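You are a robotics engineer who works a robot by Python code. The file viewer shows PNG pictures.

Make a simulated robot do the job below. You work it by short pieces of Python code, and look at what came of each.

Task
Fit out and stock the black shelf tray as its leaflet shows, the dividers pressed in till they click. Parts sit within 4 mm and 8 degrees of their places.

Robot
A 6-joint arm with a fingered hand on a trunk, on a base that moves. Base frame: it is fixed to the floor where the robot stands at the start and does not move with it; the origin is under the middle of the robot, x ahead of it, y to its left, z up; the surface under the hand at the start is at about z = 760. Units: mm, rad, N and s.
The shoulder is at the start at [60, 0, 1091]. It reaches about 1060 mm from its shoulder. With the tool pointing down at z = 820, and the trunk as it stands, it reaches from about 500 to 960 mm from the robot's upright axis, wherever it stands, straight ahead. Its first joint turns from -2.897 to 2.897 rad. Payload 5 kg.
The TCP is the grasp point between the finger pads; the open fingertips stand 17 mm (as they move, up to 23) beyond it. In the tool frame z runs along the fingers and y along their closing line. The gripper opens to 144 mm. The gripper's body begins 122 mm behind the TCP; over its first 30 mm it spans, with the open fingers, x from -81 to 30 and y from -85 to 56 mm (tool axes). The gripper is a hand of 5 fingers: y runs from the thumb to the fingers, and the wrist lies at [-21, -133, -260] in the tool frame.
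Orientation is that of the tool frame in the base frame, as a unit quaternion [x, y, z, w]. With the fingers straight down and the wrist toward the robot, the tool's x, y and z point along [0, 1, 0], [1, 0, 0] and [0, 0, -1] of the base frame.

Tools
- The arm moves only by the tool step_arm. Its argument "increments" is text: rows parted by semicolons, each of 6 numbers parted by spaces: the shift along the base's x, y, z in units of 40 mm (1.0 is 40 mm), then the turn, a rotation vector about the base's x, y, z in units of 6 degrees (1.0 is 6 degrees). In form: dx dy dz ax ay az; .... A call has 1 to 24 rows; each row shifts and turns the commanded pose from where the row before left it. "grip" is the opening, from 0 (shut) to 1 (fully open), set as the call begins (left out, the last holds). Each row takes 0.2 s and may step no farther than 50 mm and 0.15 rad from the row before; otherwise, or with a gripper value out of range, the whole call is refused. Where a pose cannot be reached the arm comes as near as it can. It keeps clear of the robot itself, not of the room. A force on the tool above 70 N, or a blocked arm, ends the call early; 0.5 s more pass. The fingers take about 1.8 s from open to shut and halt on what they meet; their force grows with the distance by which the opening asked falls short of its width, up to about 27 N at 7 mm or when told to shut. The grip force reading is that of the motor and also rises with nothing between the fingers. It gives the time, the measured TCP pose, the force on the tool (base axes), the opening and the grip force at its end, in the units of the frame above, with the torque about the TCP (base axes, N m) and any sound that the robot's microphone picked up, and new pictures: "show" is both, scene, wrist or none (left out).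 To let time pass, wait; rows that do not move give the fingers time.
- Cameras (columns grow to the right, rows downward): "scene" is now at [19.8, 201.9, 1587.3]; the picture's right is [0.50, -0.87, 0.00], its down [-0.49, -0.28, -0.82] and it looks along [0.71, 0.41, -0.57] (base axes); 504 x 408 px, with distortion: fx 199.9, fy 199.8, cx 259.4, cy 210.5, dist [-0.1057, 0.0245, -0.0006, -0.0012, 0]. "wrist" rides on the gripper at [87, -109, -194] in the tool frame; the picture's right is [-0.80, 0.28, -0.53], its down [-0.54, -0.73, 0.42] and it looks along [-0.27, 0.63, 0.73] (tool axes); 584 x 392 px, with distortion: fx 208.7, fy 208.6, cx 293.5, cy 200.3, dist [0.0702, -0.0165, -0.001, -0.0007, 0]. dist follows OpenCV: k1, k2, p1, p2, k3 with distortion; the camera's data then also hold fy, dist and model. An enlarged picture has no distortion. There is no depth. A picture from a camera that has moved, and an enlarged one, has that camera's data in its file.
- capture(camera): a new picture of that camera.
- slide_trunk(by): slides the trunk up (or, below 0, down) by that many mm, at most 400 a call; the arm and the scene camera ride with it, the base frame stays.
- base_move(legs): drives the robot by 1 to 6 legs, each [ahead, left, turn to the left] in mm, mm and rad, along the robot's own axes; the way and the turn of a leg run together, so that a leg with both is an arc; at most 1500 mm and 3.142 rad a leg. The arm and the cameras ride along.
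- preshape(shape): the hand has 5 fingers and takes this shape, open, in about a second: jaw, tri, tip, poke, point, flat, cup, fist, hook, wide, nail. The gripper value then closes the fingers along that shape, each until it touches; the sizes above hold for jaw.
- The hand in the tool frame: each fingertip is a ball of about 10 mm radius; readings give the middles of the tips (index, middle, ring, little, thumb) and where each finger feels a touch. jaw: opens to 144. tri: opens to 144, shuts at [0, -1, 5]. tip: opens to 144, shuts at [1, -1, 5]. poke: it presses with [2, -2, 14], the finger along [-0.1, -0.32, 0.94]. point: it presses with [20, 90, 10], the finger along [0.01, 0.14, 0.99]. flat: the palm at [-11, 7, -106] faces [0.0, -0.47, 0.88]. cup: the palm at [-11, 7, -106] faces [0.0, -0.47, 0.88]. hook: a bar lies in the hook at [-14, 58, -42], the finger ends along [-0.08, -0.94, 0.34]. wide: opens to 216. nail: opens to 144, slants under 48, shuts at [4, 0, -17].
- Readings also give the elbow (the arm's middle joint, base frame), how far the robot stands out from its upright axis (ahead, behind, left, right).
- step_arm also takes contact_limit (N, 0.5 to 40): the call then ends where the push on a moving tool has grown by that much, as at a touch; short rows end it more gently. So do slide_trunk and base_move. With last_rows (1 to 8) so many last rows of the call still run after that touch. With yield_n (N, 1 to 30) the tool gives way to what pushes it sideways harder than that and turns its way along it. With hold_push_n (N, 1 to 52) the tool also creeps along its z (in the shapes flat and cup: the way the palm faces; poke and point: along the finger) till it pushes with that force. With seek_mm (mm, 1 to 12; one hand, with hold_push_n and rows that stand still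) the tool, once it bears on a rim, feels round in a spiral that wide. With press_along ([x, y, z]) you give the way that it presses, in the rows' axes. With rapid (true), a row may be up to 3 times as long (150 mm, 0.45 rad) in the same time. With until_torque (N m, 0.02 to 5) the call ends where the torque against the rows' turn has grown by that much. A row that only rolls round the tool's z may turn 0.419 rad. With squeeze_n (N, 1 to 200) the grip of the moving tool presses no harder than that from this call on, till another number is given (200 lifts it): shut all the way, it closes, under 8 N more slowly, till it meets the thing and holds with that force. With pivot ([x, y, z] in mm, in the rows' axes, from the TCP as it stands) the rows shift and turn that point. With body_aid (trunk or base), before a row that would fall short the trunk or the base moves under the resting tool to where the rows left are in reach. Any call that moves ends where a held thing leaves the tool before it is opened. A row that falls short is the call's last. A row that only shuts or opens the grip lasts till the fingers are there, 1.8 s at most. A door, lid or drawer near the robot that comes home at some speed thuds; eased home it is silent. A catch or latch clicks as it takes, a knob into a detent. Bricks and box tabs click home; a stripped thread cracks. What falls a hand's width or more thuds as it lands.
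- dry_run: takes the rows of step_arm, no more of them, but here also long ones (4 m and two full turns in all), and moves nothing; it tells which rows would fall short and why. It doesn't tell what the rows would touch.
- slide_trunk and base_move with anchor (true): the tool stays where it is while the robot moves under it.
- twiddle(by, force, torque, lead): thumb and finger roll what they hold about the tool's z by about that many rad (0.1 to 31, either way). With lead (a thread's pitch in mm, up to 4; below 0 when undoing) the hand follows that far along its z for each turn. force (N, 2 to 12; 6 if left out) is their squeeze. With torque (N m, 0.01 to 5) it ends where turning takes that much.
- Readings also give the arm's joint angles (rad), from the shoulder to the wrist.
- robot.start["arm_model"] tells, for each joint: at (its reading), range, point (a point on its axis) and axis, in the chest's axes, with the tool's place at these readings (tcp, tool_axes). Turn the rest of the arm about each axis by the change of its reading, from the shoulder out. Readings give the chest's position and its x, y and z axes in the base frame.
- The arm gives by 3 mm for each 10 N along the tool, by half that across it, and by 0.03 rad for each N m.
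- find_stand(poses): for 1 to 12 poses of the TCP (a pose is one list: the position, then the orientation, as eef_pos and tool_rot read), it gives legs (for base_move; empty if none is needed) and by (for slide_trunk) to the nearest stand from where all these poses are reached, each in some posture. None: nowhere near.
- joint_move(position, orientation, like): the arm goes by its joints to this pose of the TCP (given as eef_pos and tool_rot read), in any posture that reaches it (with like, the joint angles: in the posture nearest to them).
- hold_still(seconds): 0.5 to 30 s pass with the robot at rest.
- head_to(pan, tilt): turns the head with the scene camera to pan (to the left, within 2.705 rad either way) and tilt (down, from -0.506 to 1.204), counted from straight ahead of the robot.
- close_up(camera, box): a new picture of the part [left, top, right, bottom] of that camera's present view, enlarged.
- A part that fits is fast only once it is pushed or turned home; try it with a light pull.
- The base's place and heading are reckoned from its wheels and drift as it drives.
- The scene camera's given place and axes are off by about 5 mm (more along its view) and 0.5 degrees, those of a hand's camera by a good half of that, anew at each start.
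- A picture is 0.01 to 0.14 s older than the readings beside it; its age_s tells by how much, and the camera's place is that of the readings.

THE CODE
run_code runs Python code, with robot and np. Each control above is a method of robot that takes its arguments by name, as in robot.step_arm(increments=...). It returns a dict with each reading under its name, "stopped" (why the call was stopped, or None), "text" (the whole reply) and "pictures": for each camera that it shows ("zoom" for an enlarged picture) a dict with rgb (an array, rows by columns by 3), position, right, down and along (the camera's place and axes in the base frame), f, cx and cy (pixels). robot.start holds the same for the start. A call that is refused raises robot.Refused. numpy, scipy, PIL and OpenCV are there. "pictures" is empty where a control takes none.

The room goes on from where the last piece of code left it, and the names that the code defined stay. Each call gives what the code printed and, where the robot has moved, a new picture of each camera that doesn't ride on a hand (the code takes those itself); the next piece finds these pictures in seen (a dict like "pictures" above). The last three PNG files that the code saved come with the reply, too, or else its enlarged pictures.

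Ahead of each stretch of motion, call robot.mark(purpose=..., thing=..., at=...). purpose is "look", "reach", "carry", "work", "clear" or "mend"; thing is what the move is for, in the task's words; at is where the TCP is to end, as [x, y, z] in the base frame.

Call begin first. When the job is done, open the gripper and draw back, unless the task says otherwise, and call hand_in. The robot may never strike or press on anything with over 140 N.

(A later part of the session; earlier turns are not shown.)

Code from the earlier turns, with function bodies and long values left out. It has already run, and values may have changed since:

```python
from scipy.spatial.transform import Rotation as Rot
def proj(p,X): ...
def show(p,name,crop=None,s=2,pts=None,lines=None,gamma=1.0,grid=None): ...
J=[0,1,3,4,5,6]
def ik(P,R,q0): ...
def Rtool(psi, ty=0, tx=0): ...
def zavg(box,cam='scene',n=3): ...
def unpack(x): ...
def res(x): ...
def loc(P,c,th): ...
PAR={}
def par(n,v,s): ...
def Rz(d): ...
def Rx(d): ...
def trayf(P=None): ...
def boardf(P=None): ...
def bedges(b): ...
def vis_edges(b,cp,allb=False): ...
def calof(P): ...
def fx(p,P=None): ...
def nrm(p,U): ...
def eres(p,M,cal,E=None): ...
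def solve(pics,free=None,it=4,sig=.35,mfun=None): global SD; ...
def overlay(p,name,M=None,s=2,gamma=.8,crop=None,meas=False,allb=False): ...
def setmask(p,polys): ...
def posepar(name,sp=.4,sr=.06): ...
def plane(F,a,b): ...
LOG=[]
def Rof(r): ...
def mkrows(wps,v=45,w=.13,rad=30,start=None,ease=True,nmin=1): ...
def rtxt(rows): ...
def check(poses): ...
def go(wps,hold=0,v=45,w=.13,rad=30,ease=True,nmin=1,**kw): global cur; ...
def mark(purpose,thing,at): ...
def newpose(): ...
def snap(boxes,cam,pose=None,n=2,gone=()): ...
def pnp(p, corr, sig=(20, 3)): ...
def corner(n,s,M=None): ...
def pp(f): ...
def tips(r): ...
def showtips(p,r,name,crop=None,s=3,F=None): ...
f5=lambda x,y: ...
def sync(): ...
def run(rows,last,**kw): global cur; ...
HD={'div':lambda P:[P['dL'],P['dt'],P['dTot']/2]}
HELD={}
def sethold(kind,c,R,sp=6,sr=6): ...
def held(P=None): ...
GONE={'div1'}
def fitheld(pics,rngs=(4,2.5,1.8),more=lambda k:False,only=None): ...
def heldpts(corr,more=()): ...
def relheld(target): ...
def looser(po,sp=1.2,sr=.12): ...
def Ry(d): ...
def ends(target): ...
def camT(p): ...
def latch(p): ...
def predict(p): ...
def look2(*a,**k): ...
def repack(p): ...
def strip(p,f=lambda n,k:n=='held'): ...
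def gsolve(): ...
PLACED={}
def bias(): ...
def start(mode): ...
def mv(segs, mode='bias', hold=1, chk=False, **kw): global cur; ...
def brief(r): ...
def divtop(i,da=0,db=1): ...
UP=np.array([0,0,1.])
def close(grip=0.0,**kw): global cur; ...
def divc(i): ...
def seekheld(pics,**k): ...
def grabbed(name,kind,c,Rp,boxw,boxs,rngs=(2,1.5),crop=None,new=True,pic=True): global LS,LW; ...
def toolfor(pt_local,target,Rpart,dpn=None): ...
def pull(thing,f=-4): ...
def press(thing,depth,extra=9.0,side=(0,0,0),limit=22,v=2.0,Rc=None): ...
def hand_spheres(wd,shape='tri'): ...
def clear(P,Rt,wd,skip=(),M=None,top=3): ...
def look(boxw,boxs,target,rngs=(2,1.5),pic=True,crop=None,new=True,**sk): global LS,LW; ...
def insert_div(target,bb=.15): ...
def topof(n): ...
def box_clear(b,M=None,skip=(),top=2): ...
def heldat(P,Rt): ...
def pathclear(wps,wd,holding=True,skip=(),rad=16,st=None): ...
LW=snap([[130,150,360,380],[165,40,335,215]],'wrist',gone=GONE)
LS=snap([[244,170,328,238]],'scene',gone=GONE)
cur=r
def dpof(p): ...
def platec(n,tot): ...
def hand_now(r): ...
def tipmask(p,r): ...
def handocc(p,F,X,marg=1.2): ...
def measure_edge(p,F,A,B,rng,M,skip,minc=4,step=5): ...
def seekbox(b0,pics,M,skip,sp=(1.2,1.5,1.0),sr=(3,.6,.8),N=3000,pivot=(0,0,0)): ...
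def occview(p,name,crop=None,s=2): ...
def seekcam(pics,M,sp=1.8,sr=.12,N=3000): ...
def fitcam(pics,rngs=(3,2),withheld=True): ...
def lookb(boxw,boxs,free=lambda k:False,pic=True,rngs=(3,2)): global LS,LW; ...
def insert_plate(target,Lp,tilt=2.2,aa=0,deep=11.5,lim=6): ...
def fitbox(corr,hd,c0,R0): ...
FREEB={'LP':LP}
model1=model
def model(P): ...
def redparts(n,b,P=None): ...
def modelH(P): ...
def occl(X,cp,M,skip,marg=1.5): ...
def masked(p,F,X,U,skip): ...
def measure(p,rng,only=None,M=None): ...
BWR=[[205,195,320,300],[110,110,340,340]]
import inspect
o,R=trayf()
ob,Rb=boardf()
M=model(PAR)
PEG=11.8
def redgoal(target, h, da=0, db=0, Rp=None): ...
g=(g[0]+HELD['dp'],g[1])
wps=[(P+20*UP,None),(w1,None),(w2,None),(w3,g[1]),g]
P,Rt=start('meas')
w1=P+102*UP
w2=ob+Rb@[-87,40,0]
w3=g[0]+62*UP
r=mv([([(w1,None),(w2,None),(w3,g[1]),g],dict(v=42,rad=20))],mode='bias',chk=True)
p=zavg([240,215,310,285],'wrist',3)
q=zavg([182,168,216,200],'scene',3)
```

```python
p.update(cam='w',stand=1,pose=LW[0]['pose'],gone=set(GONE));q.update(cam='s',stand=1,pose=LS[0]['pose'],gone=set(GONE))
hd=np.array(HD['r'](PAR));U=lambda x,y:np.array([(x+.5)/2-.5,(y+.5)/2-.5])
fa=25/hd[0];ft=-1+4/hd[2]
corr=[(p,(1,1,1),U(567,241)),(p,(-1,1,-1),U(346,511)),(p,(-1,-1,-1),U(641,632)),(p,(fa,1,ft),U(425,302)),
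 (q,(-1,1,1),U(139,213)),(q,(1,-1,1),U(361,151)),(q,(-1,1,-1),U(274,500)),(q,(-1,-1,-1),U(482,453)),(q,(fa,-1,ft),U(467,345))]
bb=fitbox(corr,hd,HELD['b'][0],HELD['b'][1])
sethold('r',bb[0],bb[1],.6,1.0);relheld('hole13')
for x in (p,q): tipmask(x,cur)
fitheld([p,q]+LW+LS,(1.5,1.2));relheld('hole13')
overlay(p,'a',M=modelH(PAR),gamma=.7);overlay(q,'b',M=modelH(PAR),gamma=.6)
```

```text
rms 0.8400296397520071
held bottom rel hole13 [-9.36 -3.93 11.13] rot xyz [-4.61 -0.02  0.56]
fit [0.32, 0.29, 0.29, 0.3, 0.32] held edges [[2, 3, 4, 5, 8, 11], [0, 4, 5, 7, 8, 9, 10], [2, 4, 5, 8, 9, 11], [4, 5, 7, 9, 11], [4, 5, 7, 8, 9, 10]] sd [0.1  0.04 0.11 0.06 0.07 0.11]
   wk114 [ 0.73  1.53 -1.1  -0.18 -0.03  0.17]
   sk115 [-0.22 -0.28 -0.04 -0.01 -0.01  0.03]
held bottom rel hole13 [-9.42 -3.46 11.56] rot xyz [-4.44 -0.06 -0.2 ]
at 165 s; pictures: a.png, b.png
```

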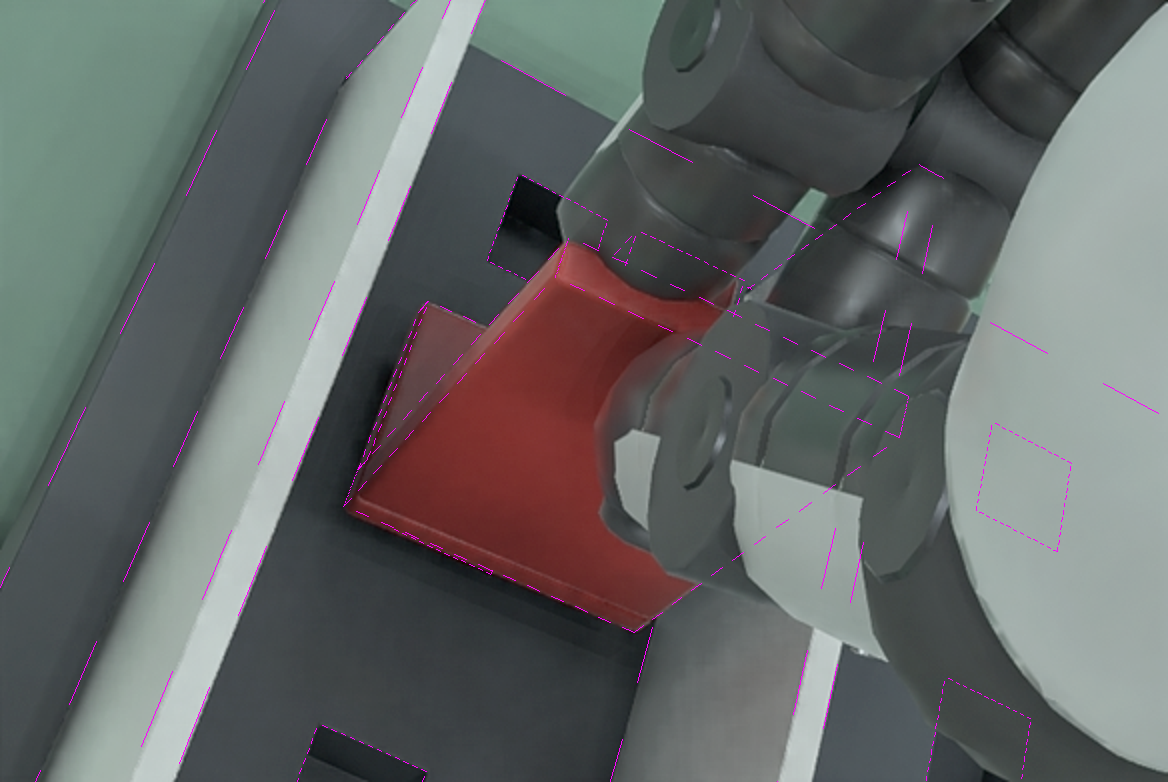

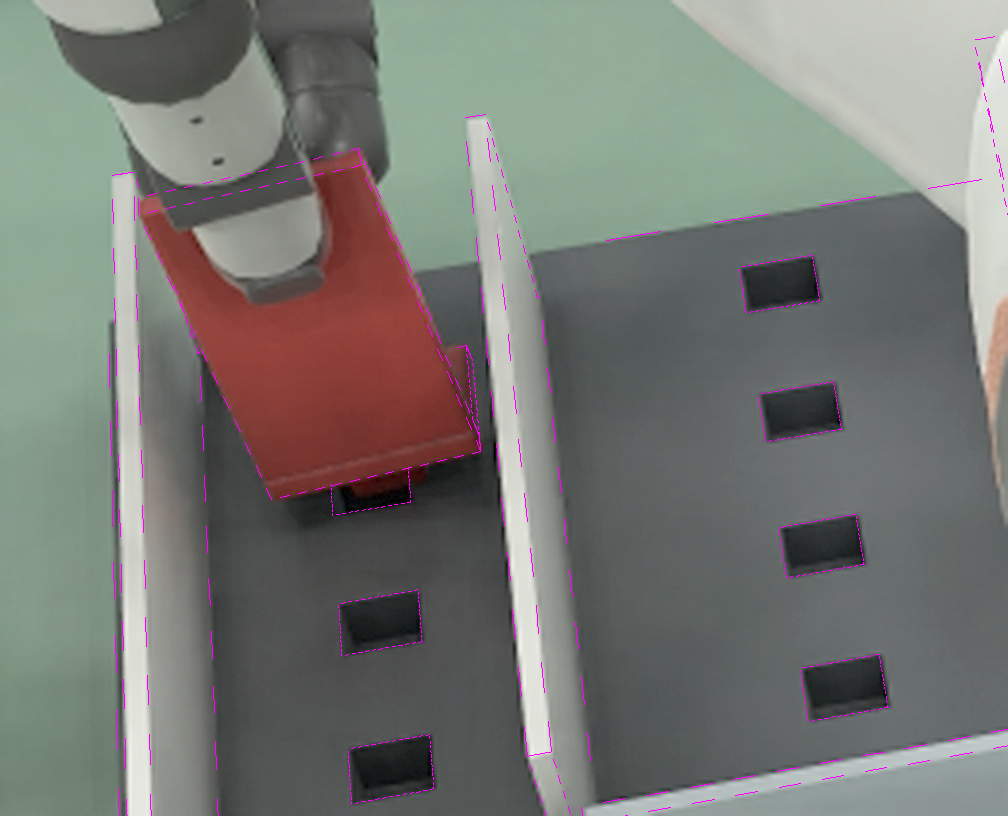

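```python
for r in LOG[-26:]:
    print(r['time_s'],r['eef_pos'],r['gripper_width'],r['grip_force'],r['force'],[r['fingertips'][i] for i in (0,1,2,4)])
o,R=trayf();hc=model(PAR)['hole13'][0]
def onplane(pic,uv,z):
    F=fx(pic);d=F['along']+F['right']*(uv[0]-F['cx'])/F['f']+F['down']*(uv[1]-F['cy'])/F['f'];return F['position']+d*(z-F['position'][2])/d[2]
b=held()
for uv,z in((U(426,484),0),(U(357,497),-1.1)):
    X=onplane(q,uv,o[2]+z);print(R.T@(X-hc),b[1].T@(X-b[0]))
z2=zavg([300,180,340,212],'scene',3);show(z2,'a',s=2)
```

```text
101.8 [612.3, 720.2, 816.8] 0.1 27.3 [-0.4, -0.4, 0.1] [[12.6, 8.9, 6.6], [-11.4, 9.0, 5.1], [-35.7, -5.9, -94.2], [0.1, -9.7, 3.3]]
102.7 [612.1, 717.6, 817.2] 0.0 27.1 [0.6, 0.0, 0.2] [[12.6, 8.9, 6.6], [-11.4, 9.0, 5.1], [-35.7, -5.9, -94.2], [1.2, -9.8, 3.1]]
104.7 [612.5, 717.3, 807.8] 0.0 26.9 [0.4, 0.2, -0.3] [[12.6, 8.9, 6.6], [-11.4, 9.0, 5.1], [-35.7, -5.9, -94.2], [1.2, -9.8, 3.1]]
106.5 [612.7, 717.7, 803.1] 0.5 27.4 [-1.0, -2.2, 13.1] [[13.1, 7.4, 5.2], [-11.4, 9.0, 5.1], [-35.7, -5.9, -94.2], [1.2, -9.8, 3.1]]
107.7 [612.7, 717.0, 804.8] 0.2 27.1 [-0.9, 0.8, 0.3] [[13.1, 9.2, 6.5], [-13.4, 9.3, 4.8], [-35.7, -5.9, -94.2], [-0.4, -10.0, 3.0]]
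109.5 [613.2, 718.2, 802.2] 0.9 27.1 [-0.1, -2.8, 24.6] [[12.2, 8.4, 5.2], [-13.4, 9.3, 4.8], [-35.7, -5.9, -94.2], [-0.4, -10.0, 3.0]]
110.4 [612.5, 717.8, 802.6] 0.2 27.0 [2.9, -1.3, 3.3] [[12.8, 8.2, 6.4], [-13.4, 9.3, 4.8], [-35.7, -5.9, -94.2], [-0.4, -10.0, 3.0]]
114.0 [665.7, 394.4, 837.2] 14.5 0.1 [0.7, 0.8, -0.4] [[13.6, 18.2, 7.0], [-12.7, 17.3, 5.4], [-35.1, -9.0, -78.9], [-0.5, -19.6, 3.7]]
115.3 [665.4, 395.8, 803.3] 14.5 0.0 [0.1, 0.5, 0.7] [[13.6, 18.2, 7.0], [-12.7, 17.3, 5.4], [-35.1, -9.0, -78.9], [-0.5, -19.6, 3.7]]
120.0 [642.7, 643.4, 822.3] 0.0 27.1 [0.1, 0.0, 0.5] [[11.7, 8.8, 5.3], [-11.1, 10.0, 5.7], [-35.4, -6.7, -93.1], [-0.1, -8.9, 3.8]]
122.1 [644.3, 645.3, 816.9] 0.0 27.1 [-0.3, -1.0, 0.3] [[13.0, 9.0, 6.2], [-13.7, 10.6, 5.5], [-35.8, -5.9, -93.3], [-0.1, -8.9, 3.8]]
124.5 [643.6, 644.4, 806.5] 0.0 26.4 [-1.9, -1.1, 3.5] [[13.0, 9.0, 6.2], [-13.7, 10.6, 5.5], [-35.8, -5.9, -93.3], [-0.1, -8.9, 3.8]]
128.1 [691.8, 299.9, 836.8] 14.0 0.1 [-1.0, 0.5, 0.0] [[12.1, 17.1, 6.3], [-13.2, 16.3, 5.5], [-34.5, -10.0, -78.8], [-0.4, -19.2, 3.9]]
129.4 [695.7, 297.7, 805.1] 14.0 0.1 [-0.5, 0.3, 0.3] [[12.1, 17.1, 6.3], [-13.2, 16.3, 5.5], [-34.5, -10.0, -78.8], [-0.4, -19.2, 3.9]]
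134.0 [672.7, 571.8, 819.5] 0.3 26.6 [0.2, 0.0, -0.5] [[12.0, 9.1, 5.4], [-12.5, 8.7, 5.1], [-35.6, -6.0, -93.5], [0.0, -10.5, 4.3]]
135.5 [679.1, 562.3, 820.7] 0.3 27.2 [-0.6, -0.3, 1.1] [[12.0, 9.1, 5.4], [-12.5, 8.7, 5.1], [-35.6, -6.0, -93.5], [0.0, -10.5, 4.3]]
137.9 [676.8, 565.9, 804.4] 0.3 26.8 [0.6, -0.1, 3.5] [[12.0, 9.1, 5.4], [-12.5, 8.7, 5.1], [-35.6, -6.0, -93.5], [0.0, -10.5, 4.3]]
141.4 [652.6, 640.5, 847.4] 18.9 0.1 [-1.2, 0.0, 0.6] [[12.7, 18.7, 6.0], [-11.6, 19.7, 5.6], [-34.5, -9.7, -77.3], [0.1, -20.2, 3.4]]
142.8 [650.5, 631.3, 816.7] 18.9 0.1 [0.1, 0.3, -0.7] [[12.7, 18.7, 6.0], [-11.6, 19.7, 5.6], [-34.5, -9.7, -77.3], [0.1, -20.2, 3.4]]
146.0 [646.2, 642.0, 817.8] 0.0 27.4 [-0.2, -0.1, 0.0] [[13.5, 7.0, 5.9], [-12.2, 9.0, 4.9], [-35.8, -6.2, -93.1], [0.4, -10.2, 4.1]]
148.5 [647.8, 639.0, 804.1] 0.1 26.8 [0.5, 0.2, 1.2] [[13.5, 7.0, 5.9], [-12.2, 9.0, 4.9], [-35.8, -6.2, -93.1], [-0.6, -11.4, 2.6]]
154.2 [777.7, 182.9, 867.0] 18.4 0.1 [-0.8, -0.6, -0.7] [[13.0, 17.8, 6.5], [-11.8, 18.1, 5.1], [-36.3, -10.9, -79.6], [-0.6, -19.7, 3.6]]
155.5 [777.5, 182.7, 835.9] 18.7 0.0 [0.3, -0.5, 3.3] [[13.0, 17.8, 6.5], [-11.8, 18.1, 5.1], [-36.3, -10.9, -79.6], [-0.6, -19.7, 3.6]]
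158.6 [777.0, 183.3, 839.8] 15.1 0.1 [-0.2, -0.3, 0.1] [[13.8, 17.6, 5.7], [-13.2, 18.3, 5.9], [-36.4, -9.6, -78.5], [-0.7, -19.6, 4.8]]
160.6 [775.6, 181.6, 854.1] 0.0 26.4 [-0.2, 0.2, 0.3] [[13.9, 6.9, 6.4], [-11.7, 10.0, 6.2], [-34.9, -9.7, -92.1], [-0.4, -11.3, 4.3]]
164.9 [735.4, 770.9, 860.9] 0.0 27.5 [-0.6, -0.3, 5.2] [[12.9, 7.9, 5.8], [-11.7, 10.0, 6.2], [-34.9, -5.9, -92.8], [-0.4, -11.3, 4.3]]
[ -2.77 -10.42   0.  ] [  6.66  -6.03 -46.96]
[-1.83  2.83 -1.1 ] [  7.55   7.28 -47.03]
at 165 s; pictures: a.png
```

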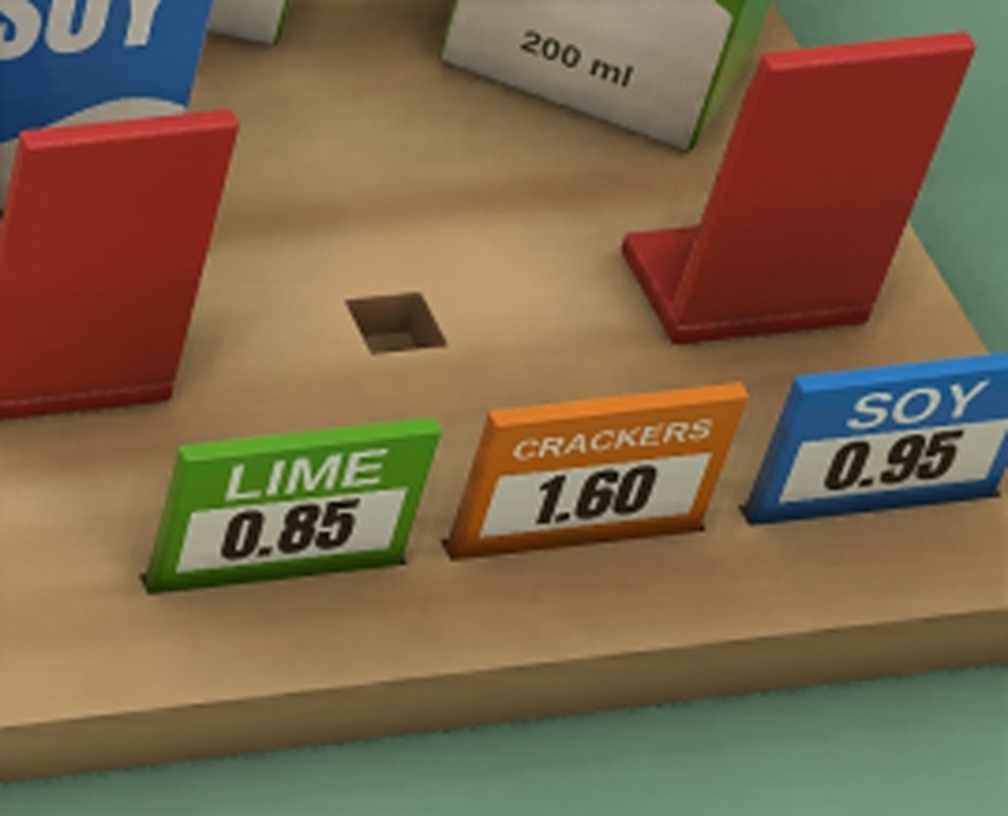

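```python
z2.update(cam='s',stand=1,pose=LS[0]['pose'],gone=set(GONE))
ob,Rb=boardf();M=model(PAR)
Xs=np.array([onplane(z2,U(*uv),ob[2]) for uv in((346,299),(421,293),(447,345),(372,352))])
print((Xs-M['red2'][0])@Rb, ((Xs-M['red2'][0])@Rb).mean(0))
overlay(z2,'a')
```

```text
[[ 20.88   6.78 -34.89]
 [ 20.28  -8.31 -34.89]
 [  5.44  -8.22 -34.89]
 [  5.79   6.8  -34.89]] [ 13.1   -0.74 -34.89]
at 165 s; pictures: a.png
```

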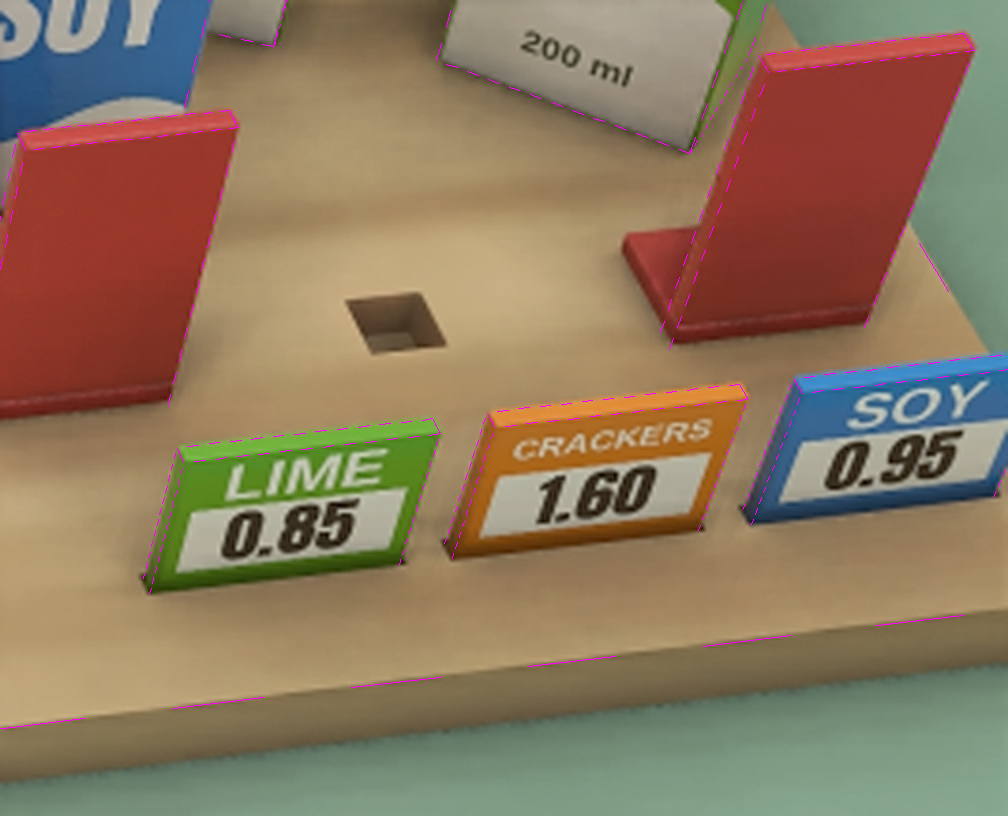

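```python
PEG=13.3;PEGL=12.0
latch(LW[0]);print(HELD['dp'])
def pegloc():
    b=HELD['b'];return (PEG/b[2][0],0,-1-PEGL/b[2][2])
def peggoal(target,d,Rl=np.eye(3),dpn=None):
    o,R=trayf();hc=model(PAR)[target][0].copy();hc[2]=o[2]
    return toolfor(pegloc(),hc+R@np.array(d,float),R@Rl,dpn=dpn)
def pegrel(target):
    o,R=trayf();hc=model(PAR)[target][0].copy();hc[2]=o[2];b=held()
    X=b[0]+b[1]@(np.array(pegloc())*b[2]);print('peg rel',R.T@(X-hc),'rot',np.degrees(Rot.from_matrix(R.T@b[1]).as_rotvec()))
_r=redparts
def redparts(n,b,P=None):
    D=_r(n,b,P);D[n+'peg']=(b[0]+b[1]@[PEG,0,-b[2][2]-PEGL/2],b[1],np.array([6.9,6.9,PEGL/2]),'box');return D
pegrel('hole13')
P,Rt=start('meas');un=5.2/1.78
t=peggoal('hole13',[0,0,1.6+un],Rx(-1.5));print(t[0]-P)
mark('carry','red backstop to left lane hole 3',t[0]-15*UP)
r=mv([([(P+(un+1.2)*UP,None)],dict(v=4.2,ease=False)),([t],dict(v=2.5,w=.02,ease=False))],mode='meas')
look(BWR,[[182,168,216,200],[172,160,256,228]],'hole13',sp=(1.5,1.5,1.2),sr=(2,2,1.2));pegrel('hole13')
```

```text
[ 0.9   1.37 -0.94]
peg rel [ 3.89 -4.43 -0.39] rot [-4.44 -0.06 -0.2 ]
[-3.47 -1.57  5.04]
t=166.7 stop=None pos=[731.6, 767.6, 862.0] F=[-0.2, 0.7, -0.5] T=[0.04, -0.01, -0.01] w=0.0 gf=27.3 touch=[[11.5, 1.4, 6.1], [-13.4, 2.7, 3.8], None, None, [0.1, -2.4, 4.2]]
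   off target [-0.33 -1.73 -3.94] [-0.08  0.34 -0.15] err [-2.87  1.44  0.6   0.92  0.23 -0.4 ] 5 rows
seek [-0.01  0.13 -0.22 -0.24  0.26  0.84]
fit [0.43, 0.18, 0.32, 0.29] held edges [[2, 3, 4, 5, 8, 9, 11], [4, 5, 9, 11], [0, 3, 4, 5, 7, 8, 9, 10], [4, 5, 7, 8, 9, 10]] sd [0.12 0.06 0.13 0.08 0.09 0.14]
   wk116 [ 1.07  1.    0.87  0.05 -0.01  0.13]
   sk117 [-0.43 -0.07  0.31 -0.04 -0.01  0.02]
held bottom rel hole13 [-15.16  -1.31  11.64] rot xyz [-1.34  0.48  0.38]
  end -1 [-15.03  -1.3   12.11]
  end 1 [-15.29  -1.32  11.18]
   moved in hand [-0.09  0.16  0.01] [-0.09  0.18  0.56] dp [1.16 1.47 0.89]
peg rel [-1.96 -1.5  -0.47] rot [-1.34  0.48  0.38]
at 167 s; pictures: scene, a.png, b.png
```

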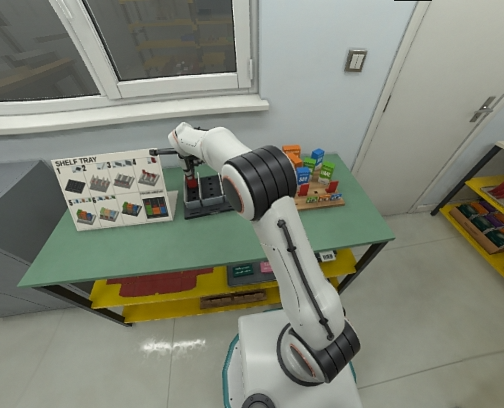

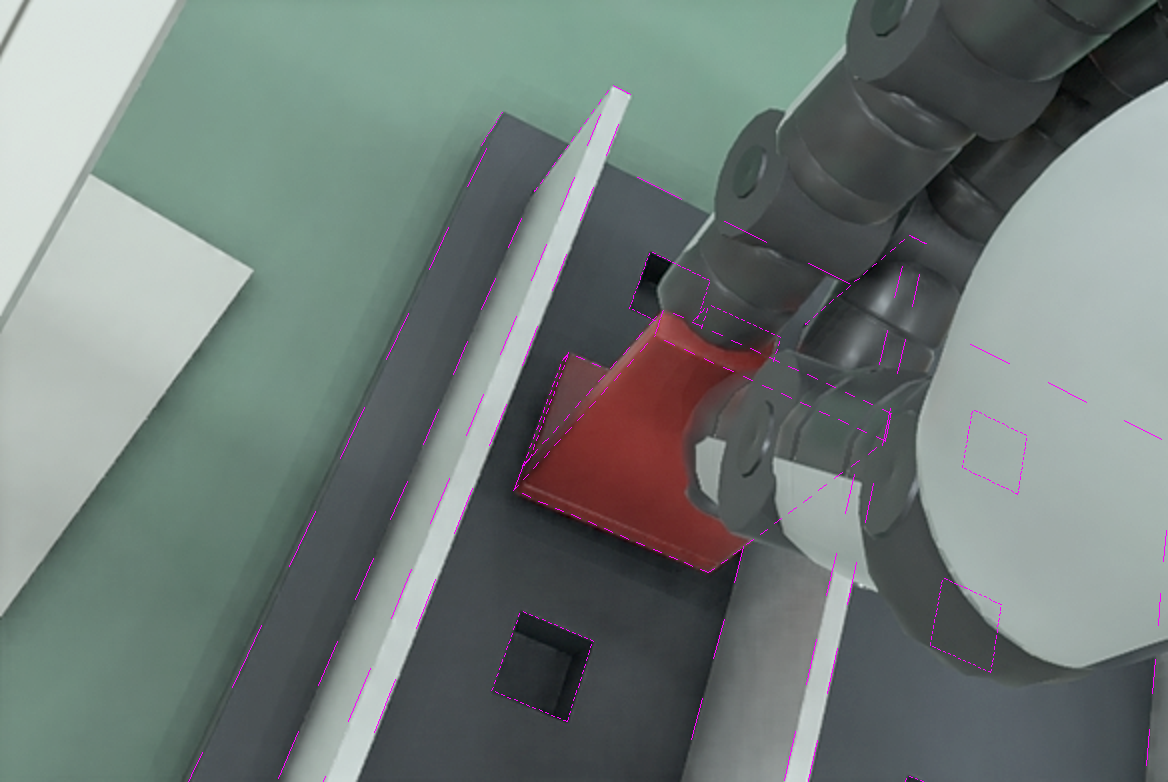

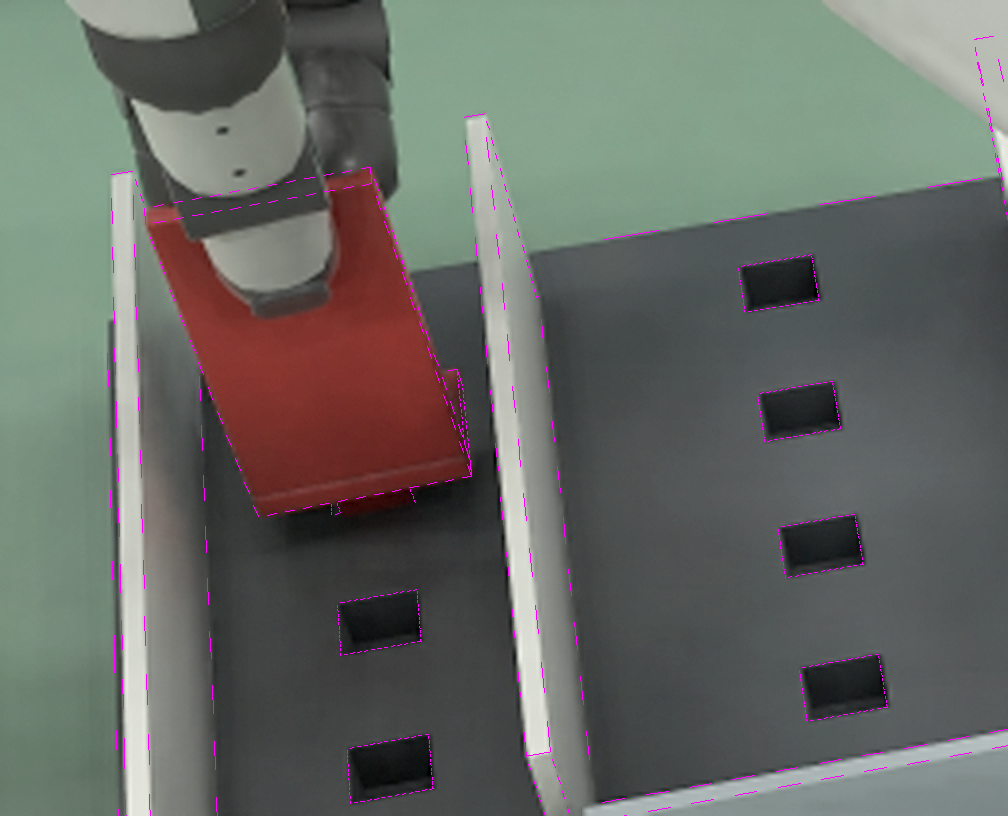

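```python
q2=zavg([191,181,208,195],'scene',6);q2.update(cam='s',stand=1,pose=LS[0]['pose'],gone=set(GONE))
show(q2,'a',s=2,gamma=.5)
M=modelH(PAR);F=fx(q2)
L=[]
for n in('hole13','heldpeg','hole12'):
    A,B=bedges(M[n])
    for k in range(12): L.append(proj(F,[A[k],B[k]]))
show(q2,'b',s=2,gamma=.5,lines=L)
```

```text
at 167 s; pictures: a.png, b.png
```

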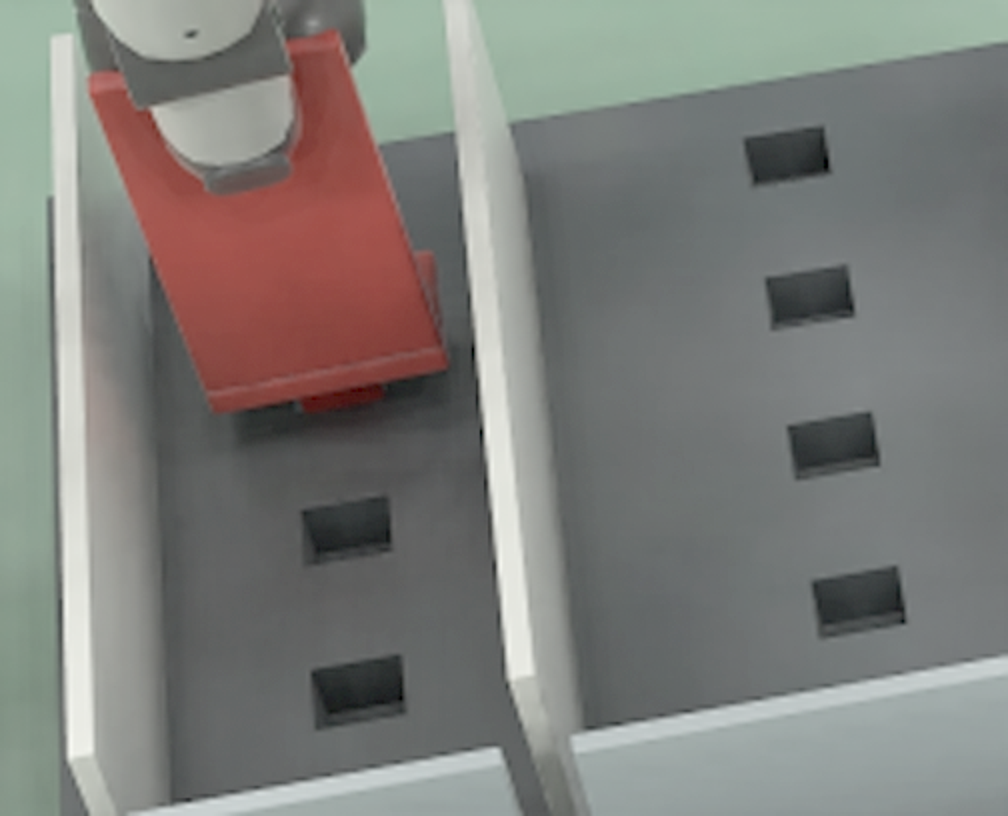

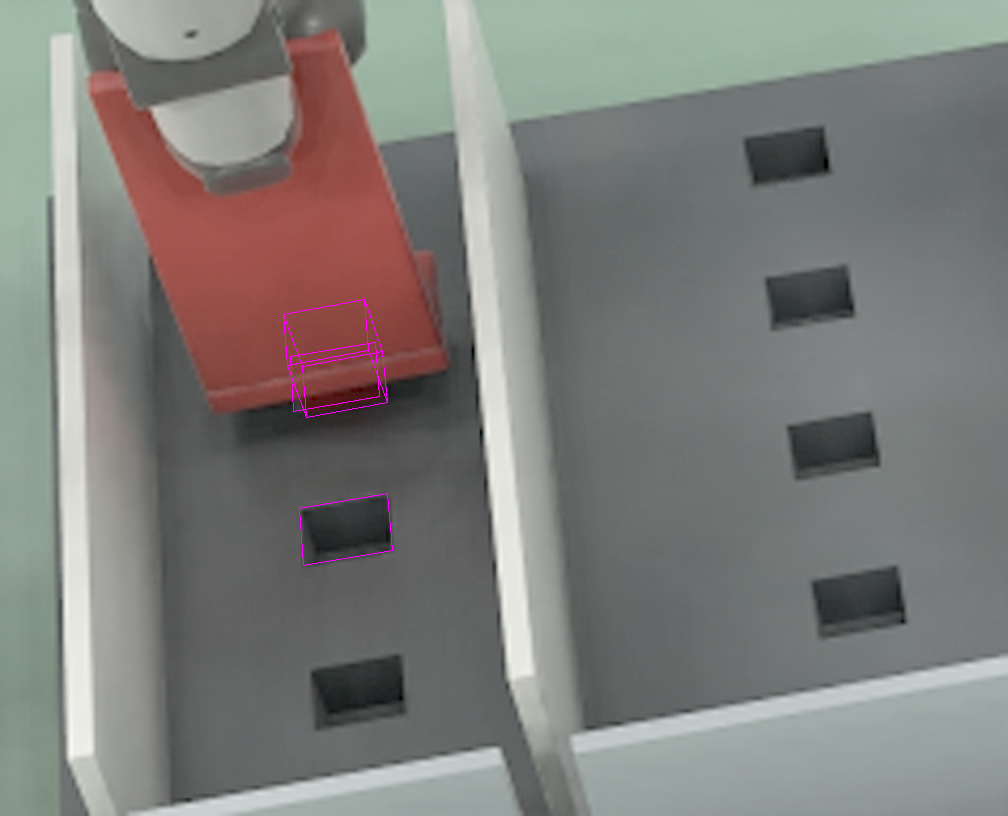

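```python
def insert_peg(target,z0=0.,a0=0.,b0=0.,sa=1,sb=1,tl=2.,lim=5,deep=12.6):
    T=Rx(-tl*sb)@Ry(tl*sa)
    t0=peggoal(target,[a0-.8*sa,b0-.9*sb,z0+.7],T);t1=peggoal(target,[a0-.6*sa,b0-.7*sb,z0-.7],T);t2=peggoal(target,[a0+.8*sa,b0+.9*sb,z0-1.8],T)
    t3=peggoal(target,[a0+.2*sa,b0+.3*sb,z0-5],Rx(-tl*sb/2)@Ry(tl*sa/2));t4=peggoal(target,[a0,b0,z0-deep])
    return mv([([t0],dict(v=2.4,w=.02,ease=False)),([t1],dict(v=1.5,ease=False)),([t2],dict(v=1.0,ease=False)),([t3],dict(v=1.8,w=.02,ease=False)),([t4],dict(v=2.6,w=.02,ease=False))],mode='meas',contact_limit=lim)
mark('work','red backstop peg into left lane hole 3',peggoal('hole13',[0,0,-12.4])[0])
r=insert_peg('hole13',z0=-1.0,a0=-.3,b0=-.2)
look(BWR,[[182,168,216,200],[172,160,256,228]],'hole13',sp=(1.5,1.5,1.5),sr=(2,2,1.2));pegrel('hole13')
```

```text
t=169.8 stop=None pos=[731.8, 764.7, 849.6] F=[0.0, 2.3, 2.5] T=[0.06, -0.05, 0.0] w=0.0 gf=27.2 touch=[[12.5, 0.8, 5.9], [-11.5, 2.4, 4.9], None, None, [0.4, -3.0, 4.7]]
   off target [-0.91 -2.58  0.86] [-0.08 -0.15 -0.  ] err [-3.78 -1.15  1.46  0.84  0.09 -0.4 ] 14 rows
seek [ 1.03  0.34 -0.97  0.27 -0.53  0.54]
fit [0.37, 0.2, 0.35, 0.29] held edges [[3, 5, 8, 9, 11], [5, 7, 9, 11], [3, 5, 7, 8, 9, 10], [5, 7, 8, 9, 10]] sd [0.13 0.06 0.18 0.1  0.2  0.18]
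   sk119 [-0.22 -0.12  0.1  -0.03 -0.01  0.03]
   wk118 [0.76 1.21 0.04 0.01 0.1  0.13]
held bottom rel hole13 [-12.79  -0.31  -0.21] rot xyz [ 0.03 -0.81  0.1 ]
  end -1 [-12.75  -0.31  -0.22]
  end 1 [-12.82  -0.31  -0.2 ]
   moved in hand [ 1.19  0.39 -0.78] [ 0.22 -0.81  0.26] dp [ 0.46  1.53 -0.19]
peg rel [  0.68  -0.28 -12.02] rot [ 0.03 -0.81  0.1 ]
at 170 s; pictures: scene, a.png, b.png
```

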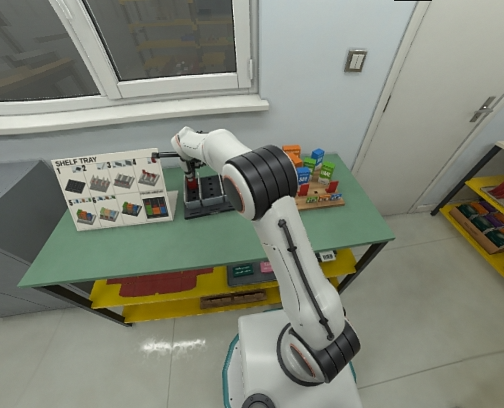

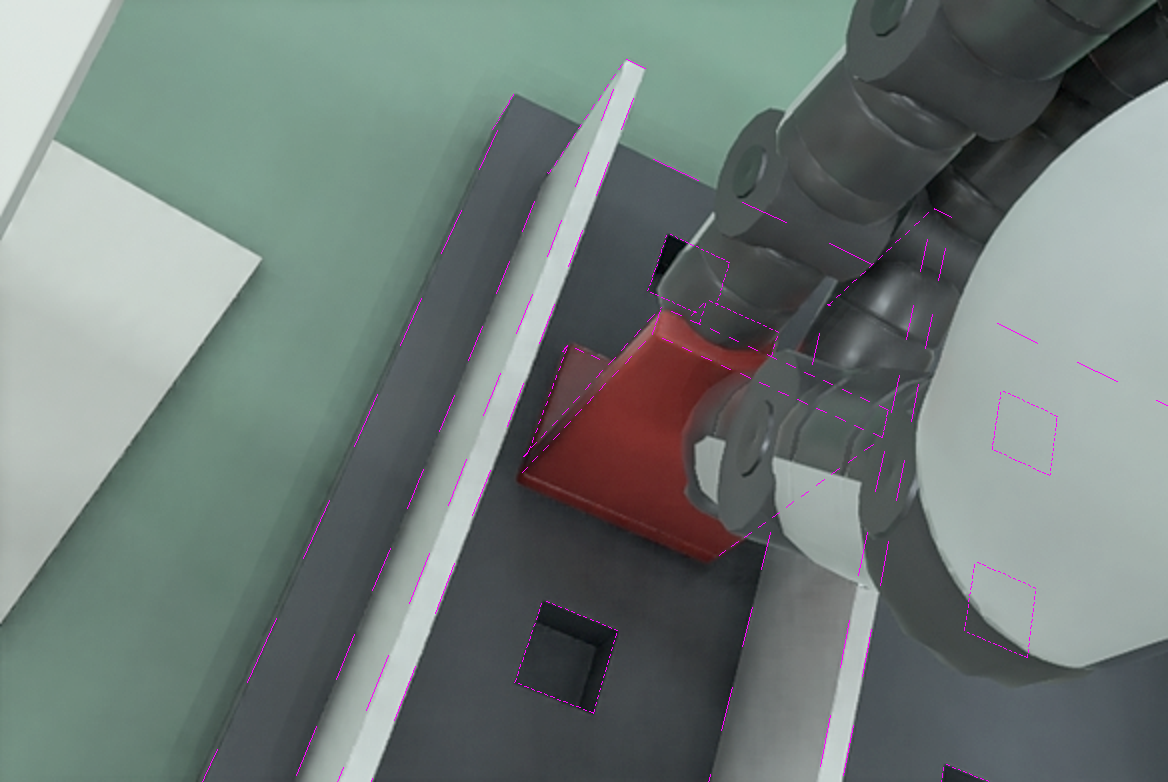

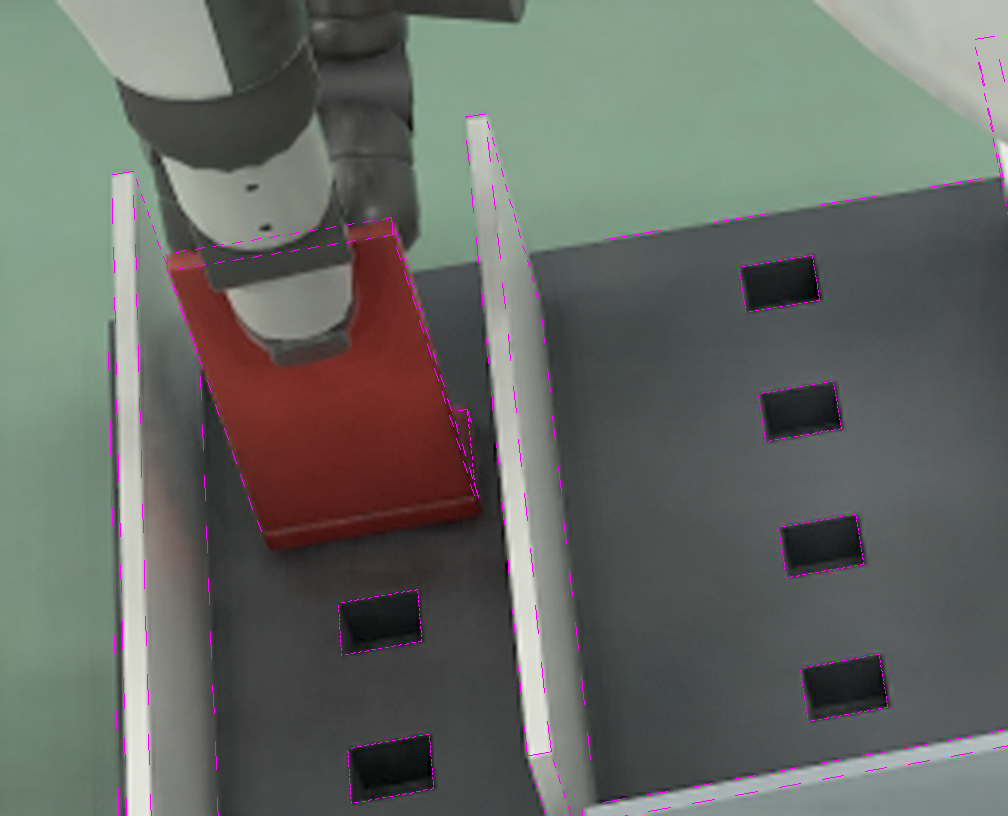

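```python
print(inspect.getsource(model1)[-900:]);print(PLACED);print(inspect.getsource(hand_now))
PEG=13.0
o,R=trayf();ob,Rb=boardf();M=model(PAR)
for ty in(-8,-15,-20):
    for n in('red1','red3'):
        print(ty,n,end=' ');check([(topof(n)+40*UP,Rtool(PAR['bth']+90,ty)),(topof(n)-5*UP,Rtool(PAR['bth']+90,ty))])
    for n in('hole22','hole32'):
        X=M[n][0]+R@[-13,0,65];print(ty,n,end=' ');check([(X+60*UP,Rtool(PAR['tth']+90,ty)),(X,Rtool(PAR['tth']+90,ty))])
print([ (j['range']) for j in robot.start['arm_model']['joints']] if 'joints' in robot.start['arm_model'] else robot.start['arm_model'])
```

```text
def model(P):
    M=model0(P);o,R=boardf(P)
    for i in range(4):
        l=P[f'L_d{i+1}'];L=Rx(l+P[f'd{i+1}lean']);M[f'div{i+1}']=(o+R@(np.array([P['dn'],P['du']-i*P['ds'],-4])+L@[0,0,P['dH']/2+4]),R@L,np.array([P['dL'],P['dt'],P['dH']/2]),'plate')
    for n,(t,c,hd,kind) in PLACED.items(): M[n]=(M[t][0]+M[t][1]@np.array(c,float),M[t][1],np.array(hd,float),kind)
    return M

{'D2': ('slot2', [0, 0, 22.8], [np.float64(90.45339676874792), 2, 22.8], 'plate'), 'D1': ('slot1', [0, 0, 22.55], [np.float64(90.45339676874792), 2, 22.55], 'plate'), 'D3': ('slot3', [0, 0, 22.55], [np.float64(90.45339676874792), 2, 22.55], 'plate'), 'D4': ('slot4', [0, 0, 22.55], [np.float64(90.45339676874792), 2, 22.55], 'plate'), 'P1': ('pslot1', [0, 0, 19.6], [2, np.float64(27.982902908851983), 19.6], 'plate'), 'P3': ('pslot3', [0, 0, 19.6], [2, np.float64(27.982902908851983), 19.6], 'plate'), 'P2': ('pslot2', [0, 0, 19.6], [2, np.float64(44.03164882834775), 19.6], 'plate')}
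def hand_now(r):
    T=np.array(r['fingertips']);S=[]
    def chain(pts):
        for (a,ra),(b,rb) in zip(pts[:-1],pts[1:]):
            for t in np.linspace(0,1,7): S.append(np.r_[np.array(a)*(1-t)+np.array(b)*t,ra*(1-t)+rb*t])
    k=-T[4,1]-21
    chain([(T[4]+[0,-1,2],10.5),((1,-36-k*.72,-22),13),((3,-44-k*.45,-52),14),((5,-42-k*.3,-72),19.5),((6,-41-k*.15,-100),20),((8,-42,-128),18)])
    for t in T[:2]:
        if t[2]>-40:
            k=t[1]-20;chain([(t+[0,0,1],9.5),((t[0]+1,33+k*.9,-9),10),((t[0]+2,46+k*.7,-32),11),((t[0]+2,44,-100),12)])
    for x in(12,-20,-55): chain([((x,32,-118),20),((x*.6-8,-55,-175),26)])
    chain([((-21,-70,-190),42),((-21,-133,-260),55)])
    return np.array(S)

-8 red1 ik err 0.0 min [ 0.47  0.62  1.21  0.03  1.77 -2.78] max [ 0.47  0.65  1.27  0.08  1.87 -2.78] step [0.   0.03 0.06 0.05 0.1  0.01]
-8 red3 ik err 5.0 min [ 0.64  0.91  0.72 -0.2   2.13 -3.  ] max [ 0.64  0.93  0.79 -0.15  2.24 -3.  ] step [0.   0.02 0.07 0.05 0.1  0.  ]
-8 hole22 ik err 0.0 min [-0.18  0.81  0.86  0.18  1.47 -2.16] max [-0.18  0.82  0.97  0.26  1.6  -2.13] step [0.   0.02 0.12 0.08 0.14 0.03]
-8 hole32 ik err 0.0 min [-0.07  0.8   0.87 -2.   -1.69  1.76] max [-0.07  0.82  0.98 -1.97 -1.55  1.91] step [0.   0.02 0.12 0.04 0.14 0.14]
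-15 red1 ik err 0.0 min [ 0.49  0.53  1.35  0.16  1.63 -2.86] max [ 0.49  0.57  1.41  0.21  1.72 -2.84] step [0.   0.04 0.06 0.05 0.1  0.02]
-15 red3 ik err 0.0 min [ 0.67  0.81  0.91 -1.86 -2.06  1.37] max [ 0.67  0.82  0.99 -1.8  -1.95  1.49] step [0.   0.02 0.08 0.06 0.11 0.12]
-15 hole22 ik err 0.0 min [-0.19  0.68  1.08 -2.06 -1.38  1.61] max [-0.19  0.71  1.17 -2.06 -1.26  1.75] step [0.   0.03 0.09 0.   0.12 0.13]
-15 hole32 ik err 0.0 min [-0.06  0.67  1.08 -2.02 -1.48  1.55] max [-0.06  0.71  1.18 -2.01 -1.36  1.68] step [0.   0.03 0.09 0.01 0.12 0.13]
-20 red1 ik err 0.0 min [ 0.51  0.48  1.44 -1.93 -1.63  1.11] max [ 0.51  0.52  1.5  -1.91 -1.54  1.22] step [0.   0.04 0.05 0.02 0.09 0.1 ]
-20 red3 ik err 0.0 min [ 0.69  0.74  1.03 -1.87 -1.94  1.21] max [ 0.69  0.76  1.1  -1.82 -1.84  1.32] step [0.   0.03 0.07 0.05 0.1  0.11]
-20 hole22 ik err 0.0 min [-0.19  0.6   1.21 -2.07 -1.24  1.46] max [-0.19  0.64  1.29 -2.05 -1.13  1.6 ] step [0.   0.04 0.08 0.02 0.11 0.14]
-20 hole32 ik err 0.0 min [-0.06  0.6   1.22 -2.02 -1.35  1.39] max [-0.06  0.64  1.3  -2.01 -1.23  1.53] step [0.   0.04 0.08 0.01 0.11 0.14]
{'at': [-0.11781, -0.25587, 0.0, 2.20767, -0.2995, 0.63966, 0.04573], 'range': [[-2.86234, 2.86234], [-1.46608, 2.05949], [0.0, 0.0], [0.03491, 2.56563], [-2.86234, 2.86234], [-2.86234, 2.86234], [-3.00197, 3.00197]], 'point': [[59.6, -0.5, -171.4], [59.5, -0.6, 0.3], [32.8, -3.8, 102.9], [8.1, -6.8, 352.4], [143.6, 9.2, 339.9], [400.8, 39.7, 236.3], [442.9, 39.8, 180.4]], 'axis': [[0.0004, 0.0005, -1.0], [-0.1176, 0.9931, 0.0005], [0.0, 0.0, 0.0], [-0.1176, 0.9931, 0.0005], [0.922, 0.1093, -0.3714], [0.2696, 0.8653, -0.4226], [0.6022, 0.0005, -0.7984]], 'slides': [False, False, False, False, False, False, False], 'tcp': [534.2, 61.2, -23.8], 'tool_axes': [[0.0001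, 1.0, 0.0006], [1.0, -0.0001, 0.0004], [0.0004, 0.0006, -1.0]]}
at 170 s; pictures: none, as the robot has not moved
```

```python
def place_red(n,hole):
    PLACED[n]=(hole,[-PEG,0,PAR['rH']/2],[PAR['rt'],PAR['rw'],PAR['rH']/2],'plate')
    PLACED[n+'foot']=(hole,[-PEG+(25+PAR['rt'])/2,0,2],[(25-PAR['rt'])/2,PAR['rw'],2],'plate')
    PLACED[n+'rib']=(hole,[-PEG+(22+PAR['rt'])/2,0,26],[(22-PAR['rt'])/2,7,22],'plate')
place_red('R1','hole13')
def ikpath(wps,st=None,q0=None,pr=True):
    st=start('meas') if st is None else st
    cp=np.array(cur['chest position']);CA=np.array(cur['chest axes']).T;q=np.array(cur['joint angles']) if q0 is None else q0;em=0
    for w_ in wps:
        rows,poses=mkrows([w_],start=st,v=40,w=.12,ease=False);e1=0
        for P_,R_ in poses: q,e=ik(CA.T@(P_-cp),CA.T@R_,q);e1=max(e1,e)
        st=list(poses[-1]);em=max(em,e1)
        if pr: print('   ',np.round(w_[0]),'err',round(e1,1),q[J])
    return q,em
M=model(PAR);P,Rt=start('meas')
for n,h in(('red1','hole22'),('red3','hole32')):
  for s,ty,tx in((90,-10,0),(90,-5,0),(90,-10,8),(90,-10,-8),(-90,10,0),(-90,15,0)):
    print(n,s,ty,tx);X=M[h][0]+R@[-13,0,65]
    ikpath([(topof(n)+60*UP,Rtool(PAR['bth']+s,ty,tx)),(X,Rtool(PAR['tth']+s,ty,tx))])
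```

```text
red1 90 -10 0
    [758. 250. 901.] err 0.0 [ 0.48  0.58  1.21  0.04  1.87 -2.79]
    [728. 680. 838.] err 0.0 [-0.19  0.79  1.03  0.29  1.4  -2.18]
red1 90 -5 0
    [758. 250. 901.] err 0.0 [ 0.46  0.65  1.1  -0.05  1.99 -2.76]
    [728. 680. 838.] err 0.0 [-0.18  0.88  0.87  0.2   1.56 -2.14]
red1 90 -10 8
    [758. 250. 901.] err 0.0 [ 0.42  0.52  1.28  0.    1.73 -2.67]
    [728. 680. 838.] err 0.0 [-0.24  0.78  1.    0.14  1.38 -2.04]
red1 90 -10 -8
    [758. 250. 901.] err 0.0 [ 0.52  0.66  1.14  0.07  2.03 -2.9 ]
    [728. 680. 838.] err 0.0 [-0.13  0.81  1.05  0.42  1.46 -2.32]
red1 -90 10 0
    [758. 250. 901.] err 0.0 [ 0.05  0.26  1.7  -1.09  1.29  1.53]
    [728. 680. 838.] err 0.0 [-0.57  0.92  0.82 -1.26  1.92  1.53]
red1 -90 15 0
    [758. 250. 901.] err 0.0 [ 0.05  0.21  1.79 -1.1   1.18  1.66]
    [728. 680. 838.] err 0.0 [-0.58  0.84  0.98 -1.23  1.77  1.71]
red3 90 -10 0
    [799. 116. 901.] err 6.8 [ 0.65  0.87  0.75 -0.18  2.22 -3.  ]
    [760. 604. 838.] err 0.0 [-0.07  0.78  1.04  0.26  1.5  -2.31]
red3 90 -5 0
    [799. 116. 901.] err 11.0 [ 0.63  0.94  0.61 -0.3   2.36 -3.  ]
    [760. 604. 838.] err 0.0 [-0.07  0.87  0.88  0.17  1.65 -2.27]
red3 90 -10 8
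    [799. 116. 901.] err 0.0 [ 0.61  0.77  0.87 -0.18  2.05 -2.91]
    [760. 604. 838.] err 0.0 [-0.12  0.76  1.04  0.13  1.44 -2.18]
red3 90 -10 -8
    [799. 116. 901.] err 28.6 [ 0.67  0.92  0.71 -0.12  2.29 -3.  ]
    [760. 604. 838.] err 15.9 [-0.02  0.82  1.03  0.37  1.58 -2.43]
red3 -90 10 0
    [799. 116. 901.] err 0.0 [ 0.31  0.33  1.61 -1.01  1.12  1.36]
    [760. 604. 838.] err 0.0 [-0.46  0.79  1.06 -1.19  1.72  1.59]
red3 -90 15 0
    [799. 116. 901.] err 0.0 [ 0.32  0.28  1.69 -1.    1.    1.48]
    [760. 604. 838.] err 0.0 [-0.47  0.72  1.18 -1.19  1.59  1.76]
at 170 s; pictures: none, as the robot has not moved
```

```python
mark('clear','red backstop in left lane',np.array(cur['eef_pos'])+30*UP)
close(0.13)
P,Rt=start('bias');o,R=trayf();ob,Rb=boardf()
Rr1=Rtool(PAR['bth']+90,-10,-2);hov=topof('red1')+32*UP
w1=P+38*UP;w2=ob+Rb@[-80,110,0];w2[2]=905
wps=[(w1,None),(w2,Rot.from_rotvec(.8*Rot.from_matrix(Rr1@Rt.T).as_rotvec()).as_matrix()@Rt),(hov,Rr1)]
pathclear(wps,19,holding=False,rad=22)
print(clear(hov,Rr1,144),clear(hov-37*UP,Rr1,60))
```

```text
t=171.5 stop=None pos=[731.4, 765.8, 847.5] F=[-0.3, -0.6, 0.2] T=[0.04, -0.01, -0.01] w=19.8 gf=0.2 mean force=[0.11, 0.35, 1.15]
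hand [(7.0, 'R1'), (15.9, 'red1'), (18.6, 'soy1'), (22.9, 'R1rib')] part []
[(34.4, 'red3', [0.0, -83.0, 5.0]), (55.6, 'soy1', [0.0, -83.0, 5.0]), (56.9, 'red1', [0.0, -83.0, 5.0])] [(10.5, 'red1', [0.0, -41.0, 5.0]), (23.7, 'soy1', [-35.0, 10.0, -62.0]), (42.4, 'tag1', [0.0, -41.0, 5.0])]
at 172 s; pictures: scene
```

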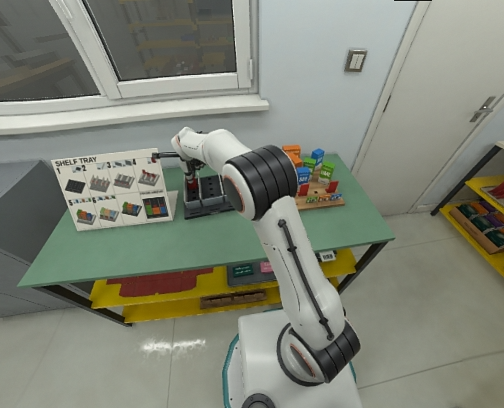

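```python
w2=ob+Rb@[-92,100,0];w2[2]=905
wps=[(w1,None),(w2,Rot.from_rotvec(.85*Rot.from_matrix(Rr1@Rt.T).as_rotvec()).as_matrix()@Rt),(hov,Rr1)]
mark('reach','red backstop for the middle lane',hov-37*UP)
r=mv([(wps,dict(v=42,w=.135,rad=22))],chk=True)
cur=robot.preshape(shape='tip');brief(cur);print(cur['fingertips'])
dp=lookb([[170,150,330,310],[110,90,380,360]],[[296,163,346,204]],free=lambda k:k in('red1a','red1b'))
print(PAR['red1a'],PAR['red1b'])
```

```text
ik err 0.0 min [-0.46  0.31  1.24 -0.47  0.54 -2.82] max [0.49 0.62 1.67 0.57 1.85 0.48] step [0.09 0.08 0.11 0.27 0.16 0.42]
t=175.6 stop=None pos=[757.3, 249.4, 870.8] F=[-0.3, 0.4, -0.1] T=[-0.01, 0.01, 0.0] w=19.8 gf=0.0
   off target [-0.91 -0.64 -1.95] [-0.01  0.19 -0.06] err [-4.48  0.37 -0.97  0.06  0.97 -0.23] 16 rows
t=176.5 stop=None pos=[757.4, 249.4, 870.7] F=[0.3, 0.3, -0.3] T=[0.01, 0.0, -0.01] w=138.9 gf=0.0
[[1.4, 81.0, 3.6], [-13.0, -5.1, -63.6], [-35.4, -10.1, -78.7], [-50.6, -12.1, -87.0], [-0.2, -80.8, 3.4]]
fit [0.21, 0.29, 0.31] [-0.06 -0.35  0.35 -0.2  -0.04  0.07] dp [-0.11 -0.86 -0.09]
-87.4851963980325 -19.93618593447403
at 177 s; pictures: scene, a.png, b.png
```

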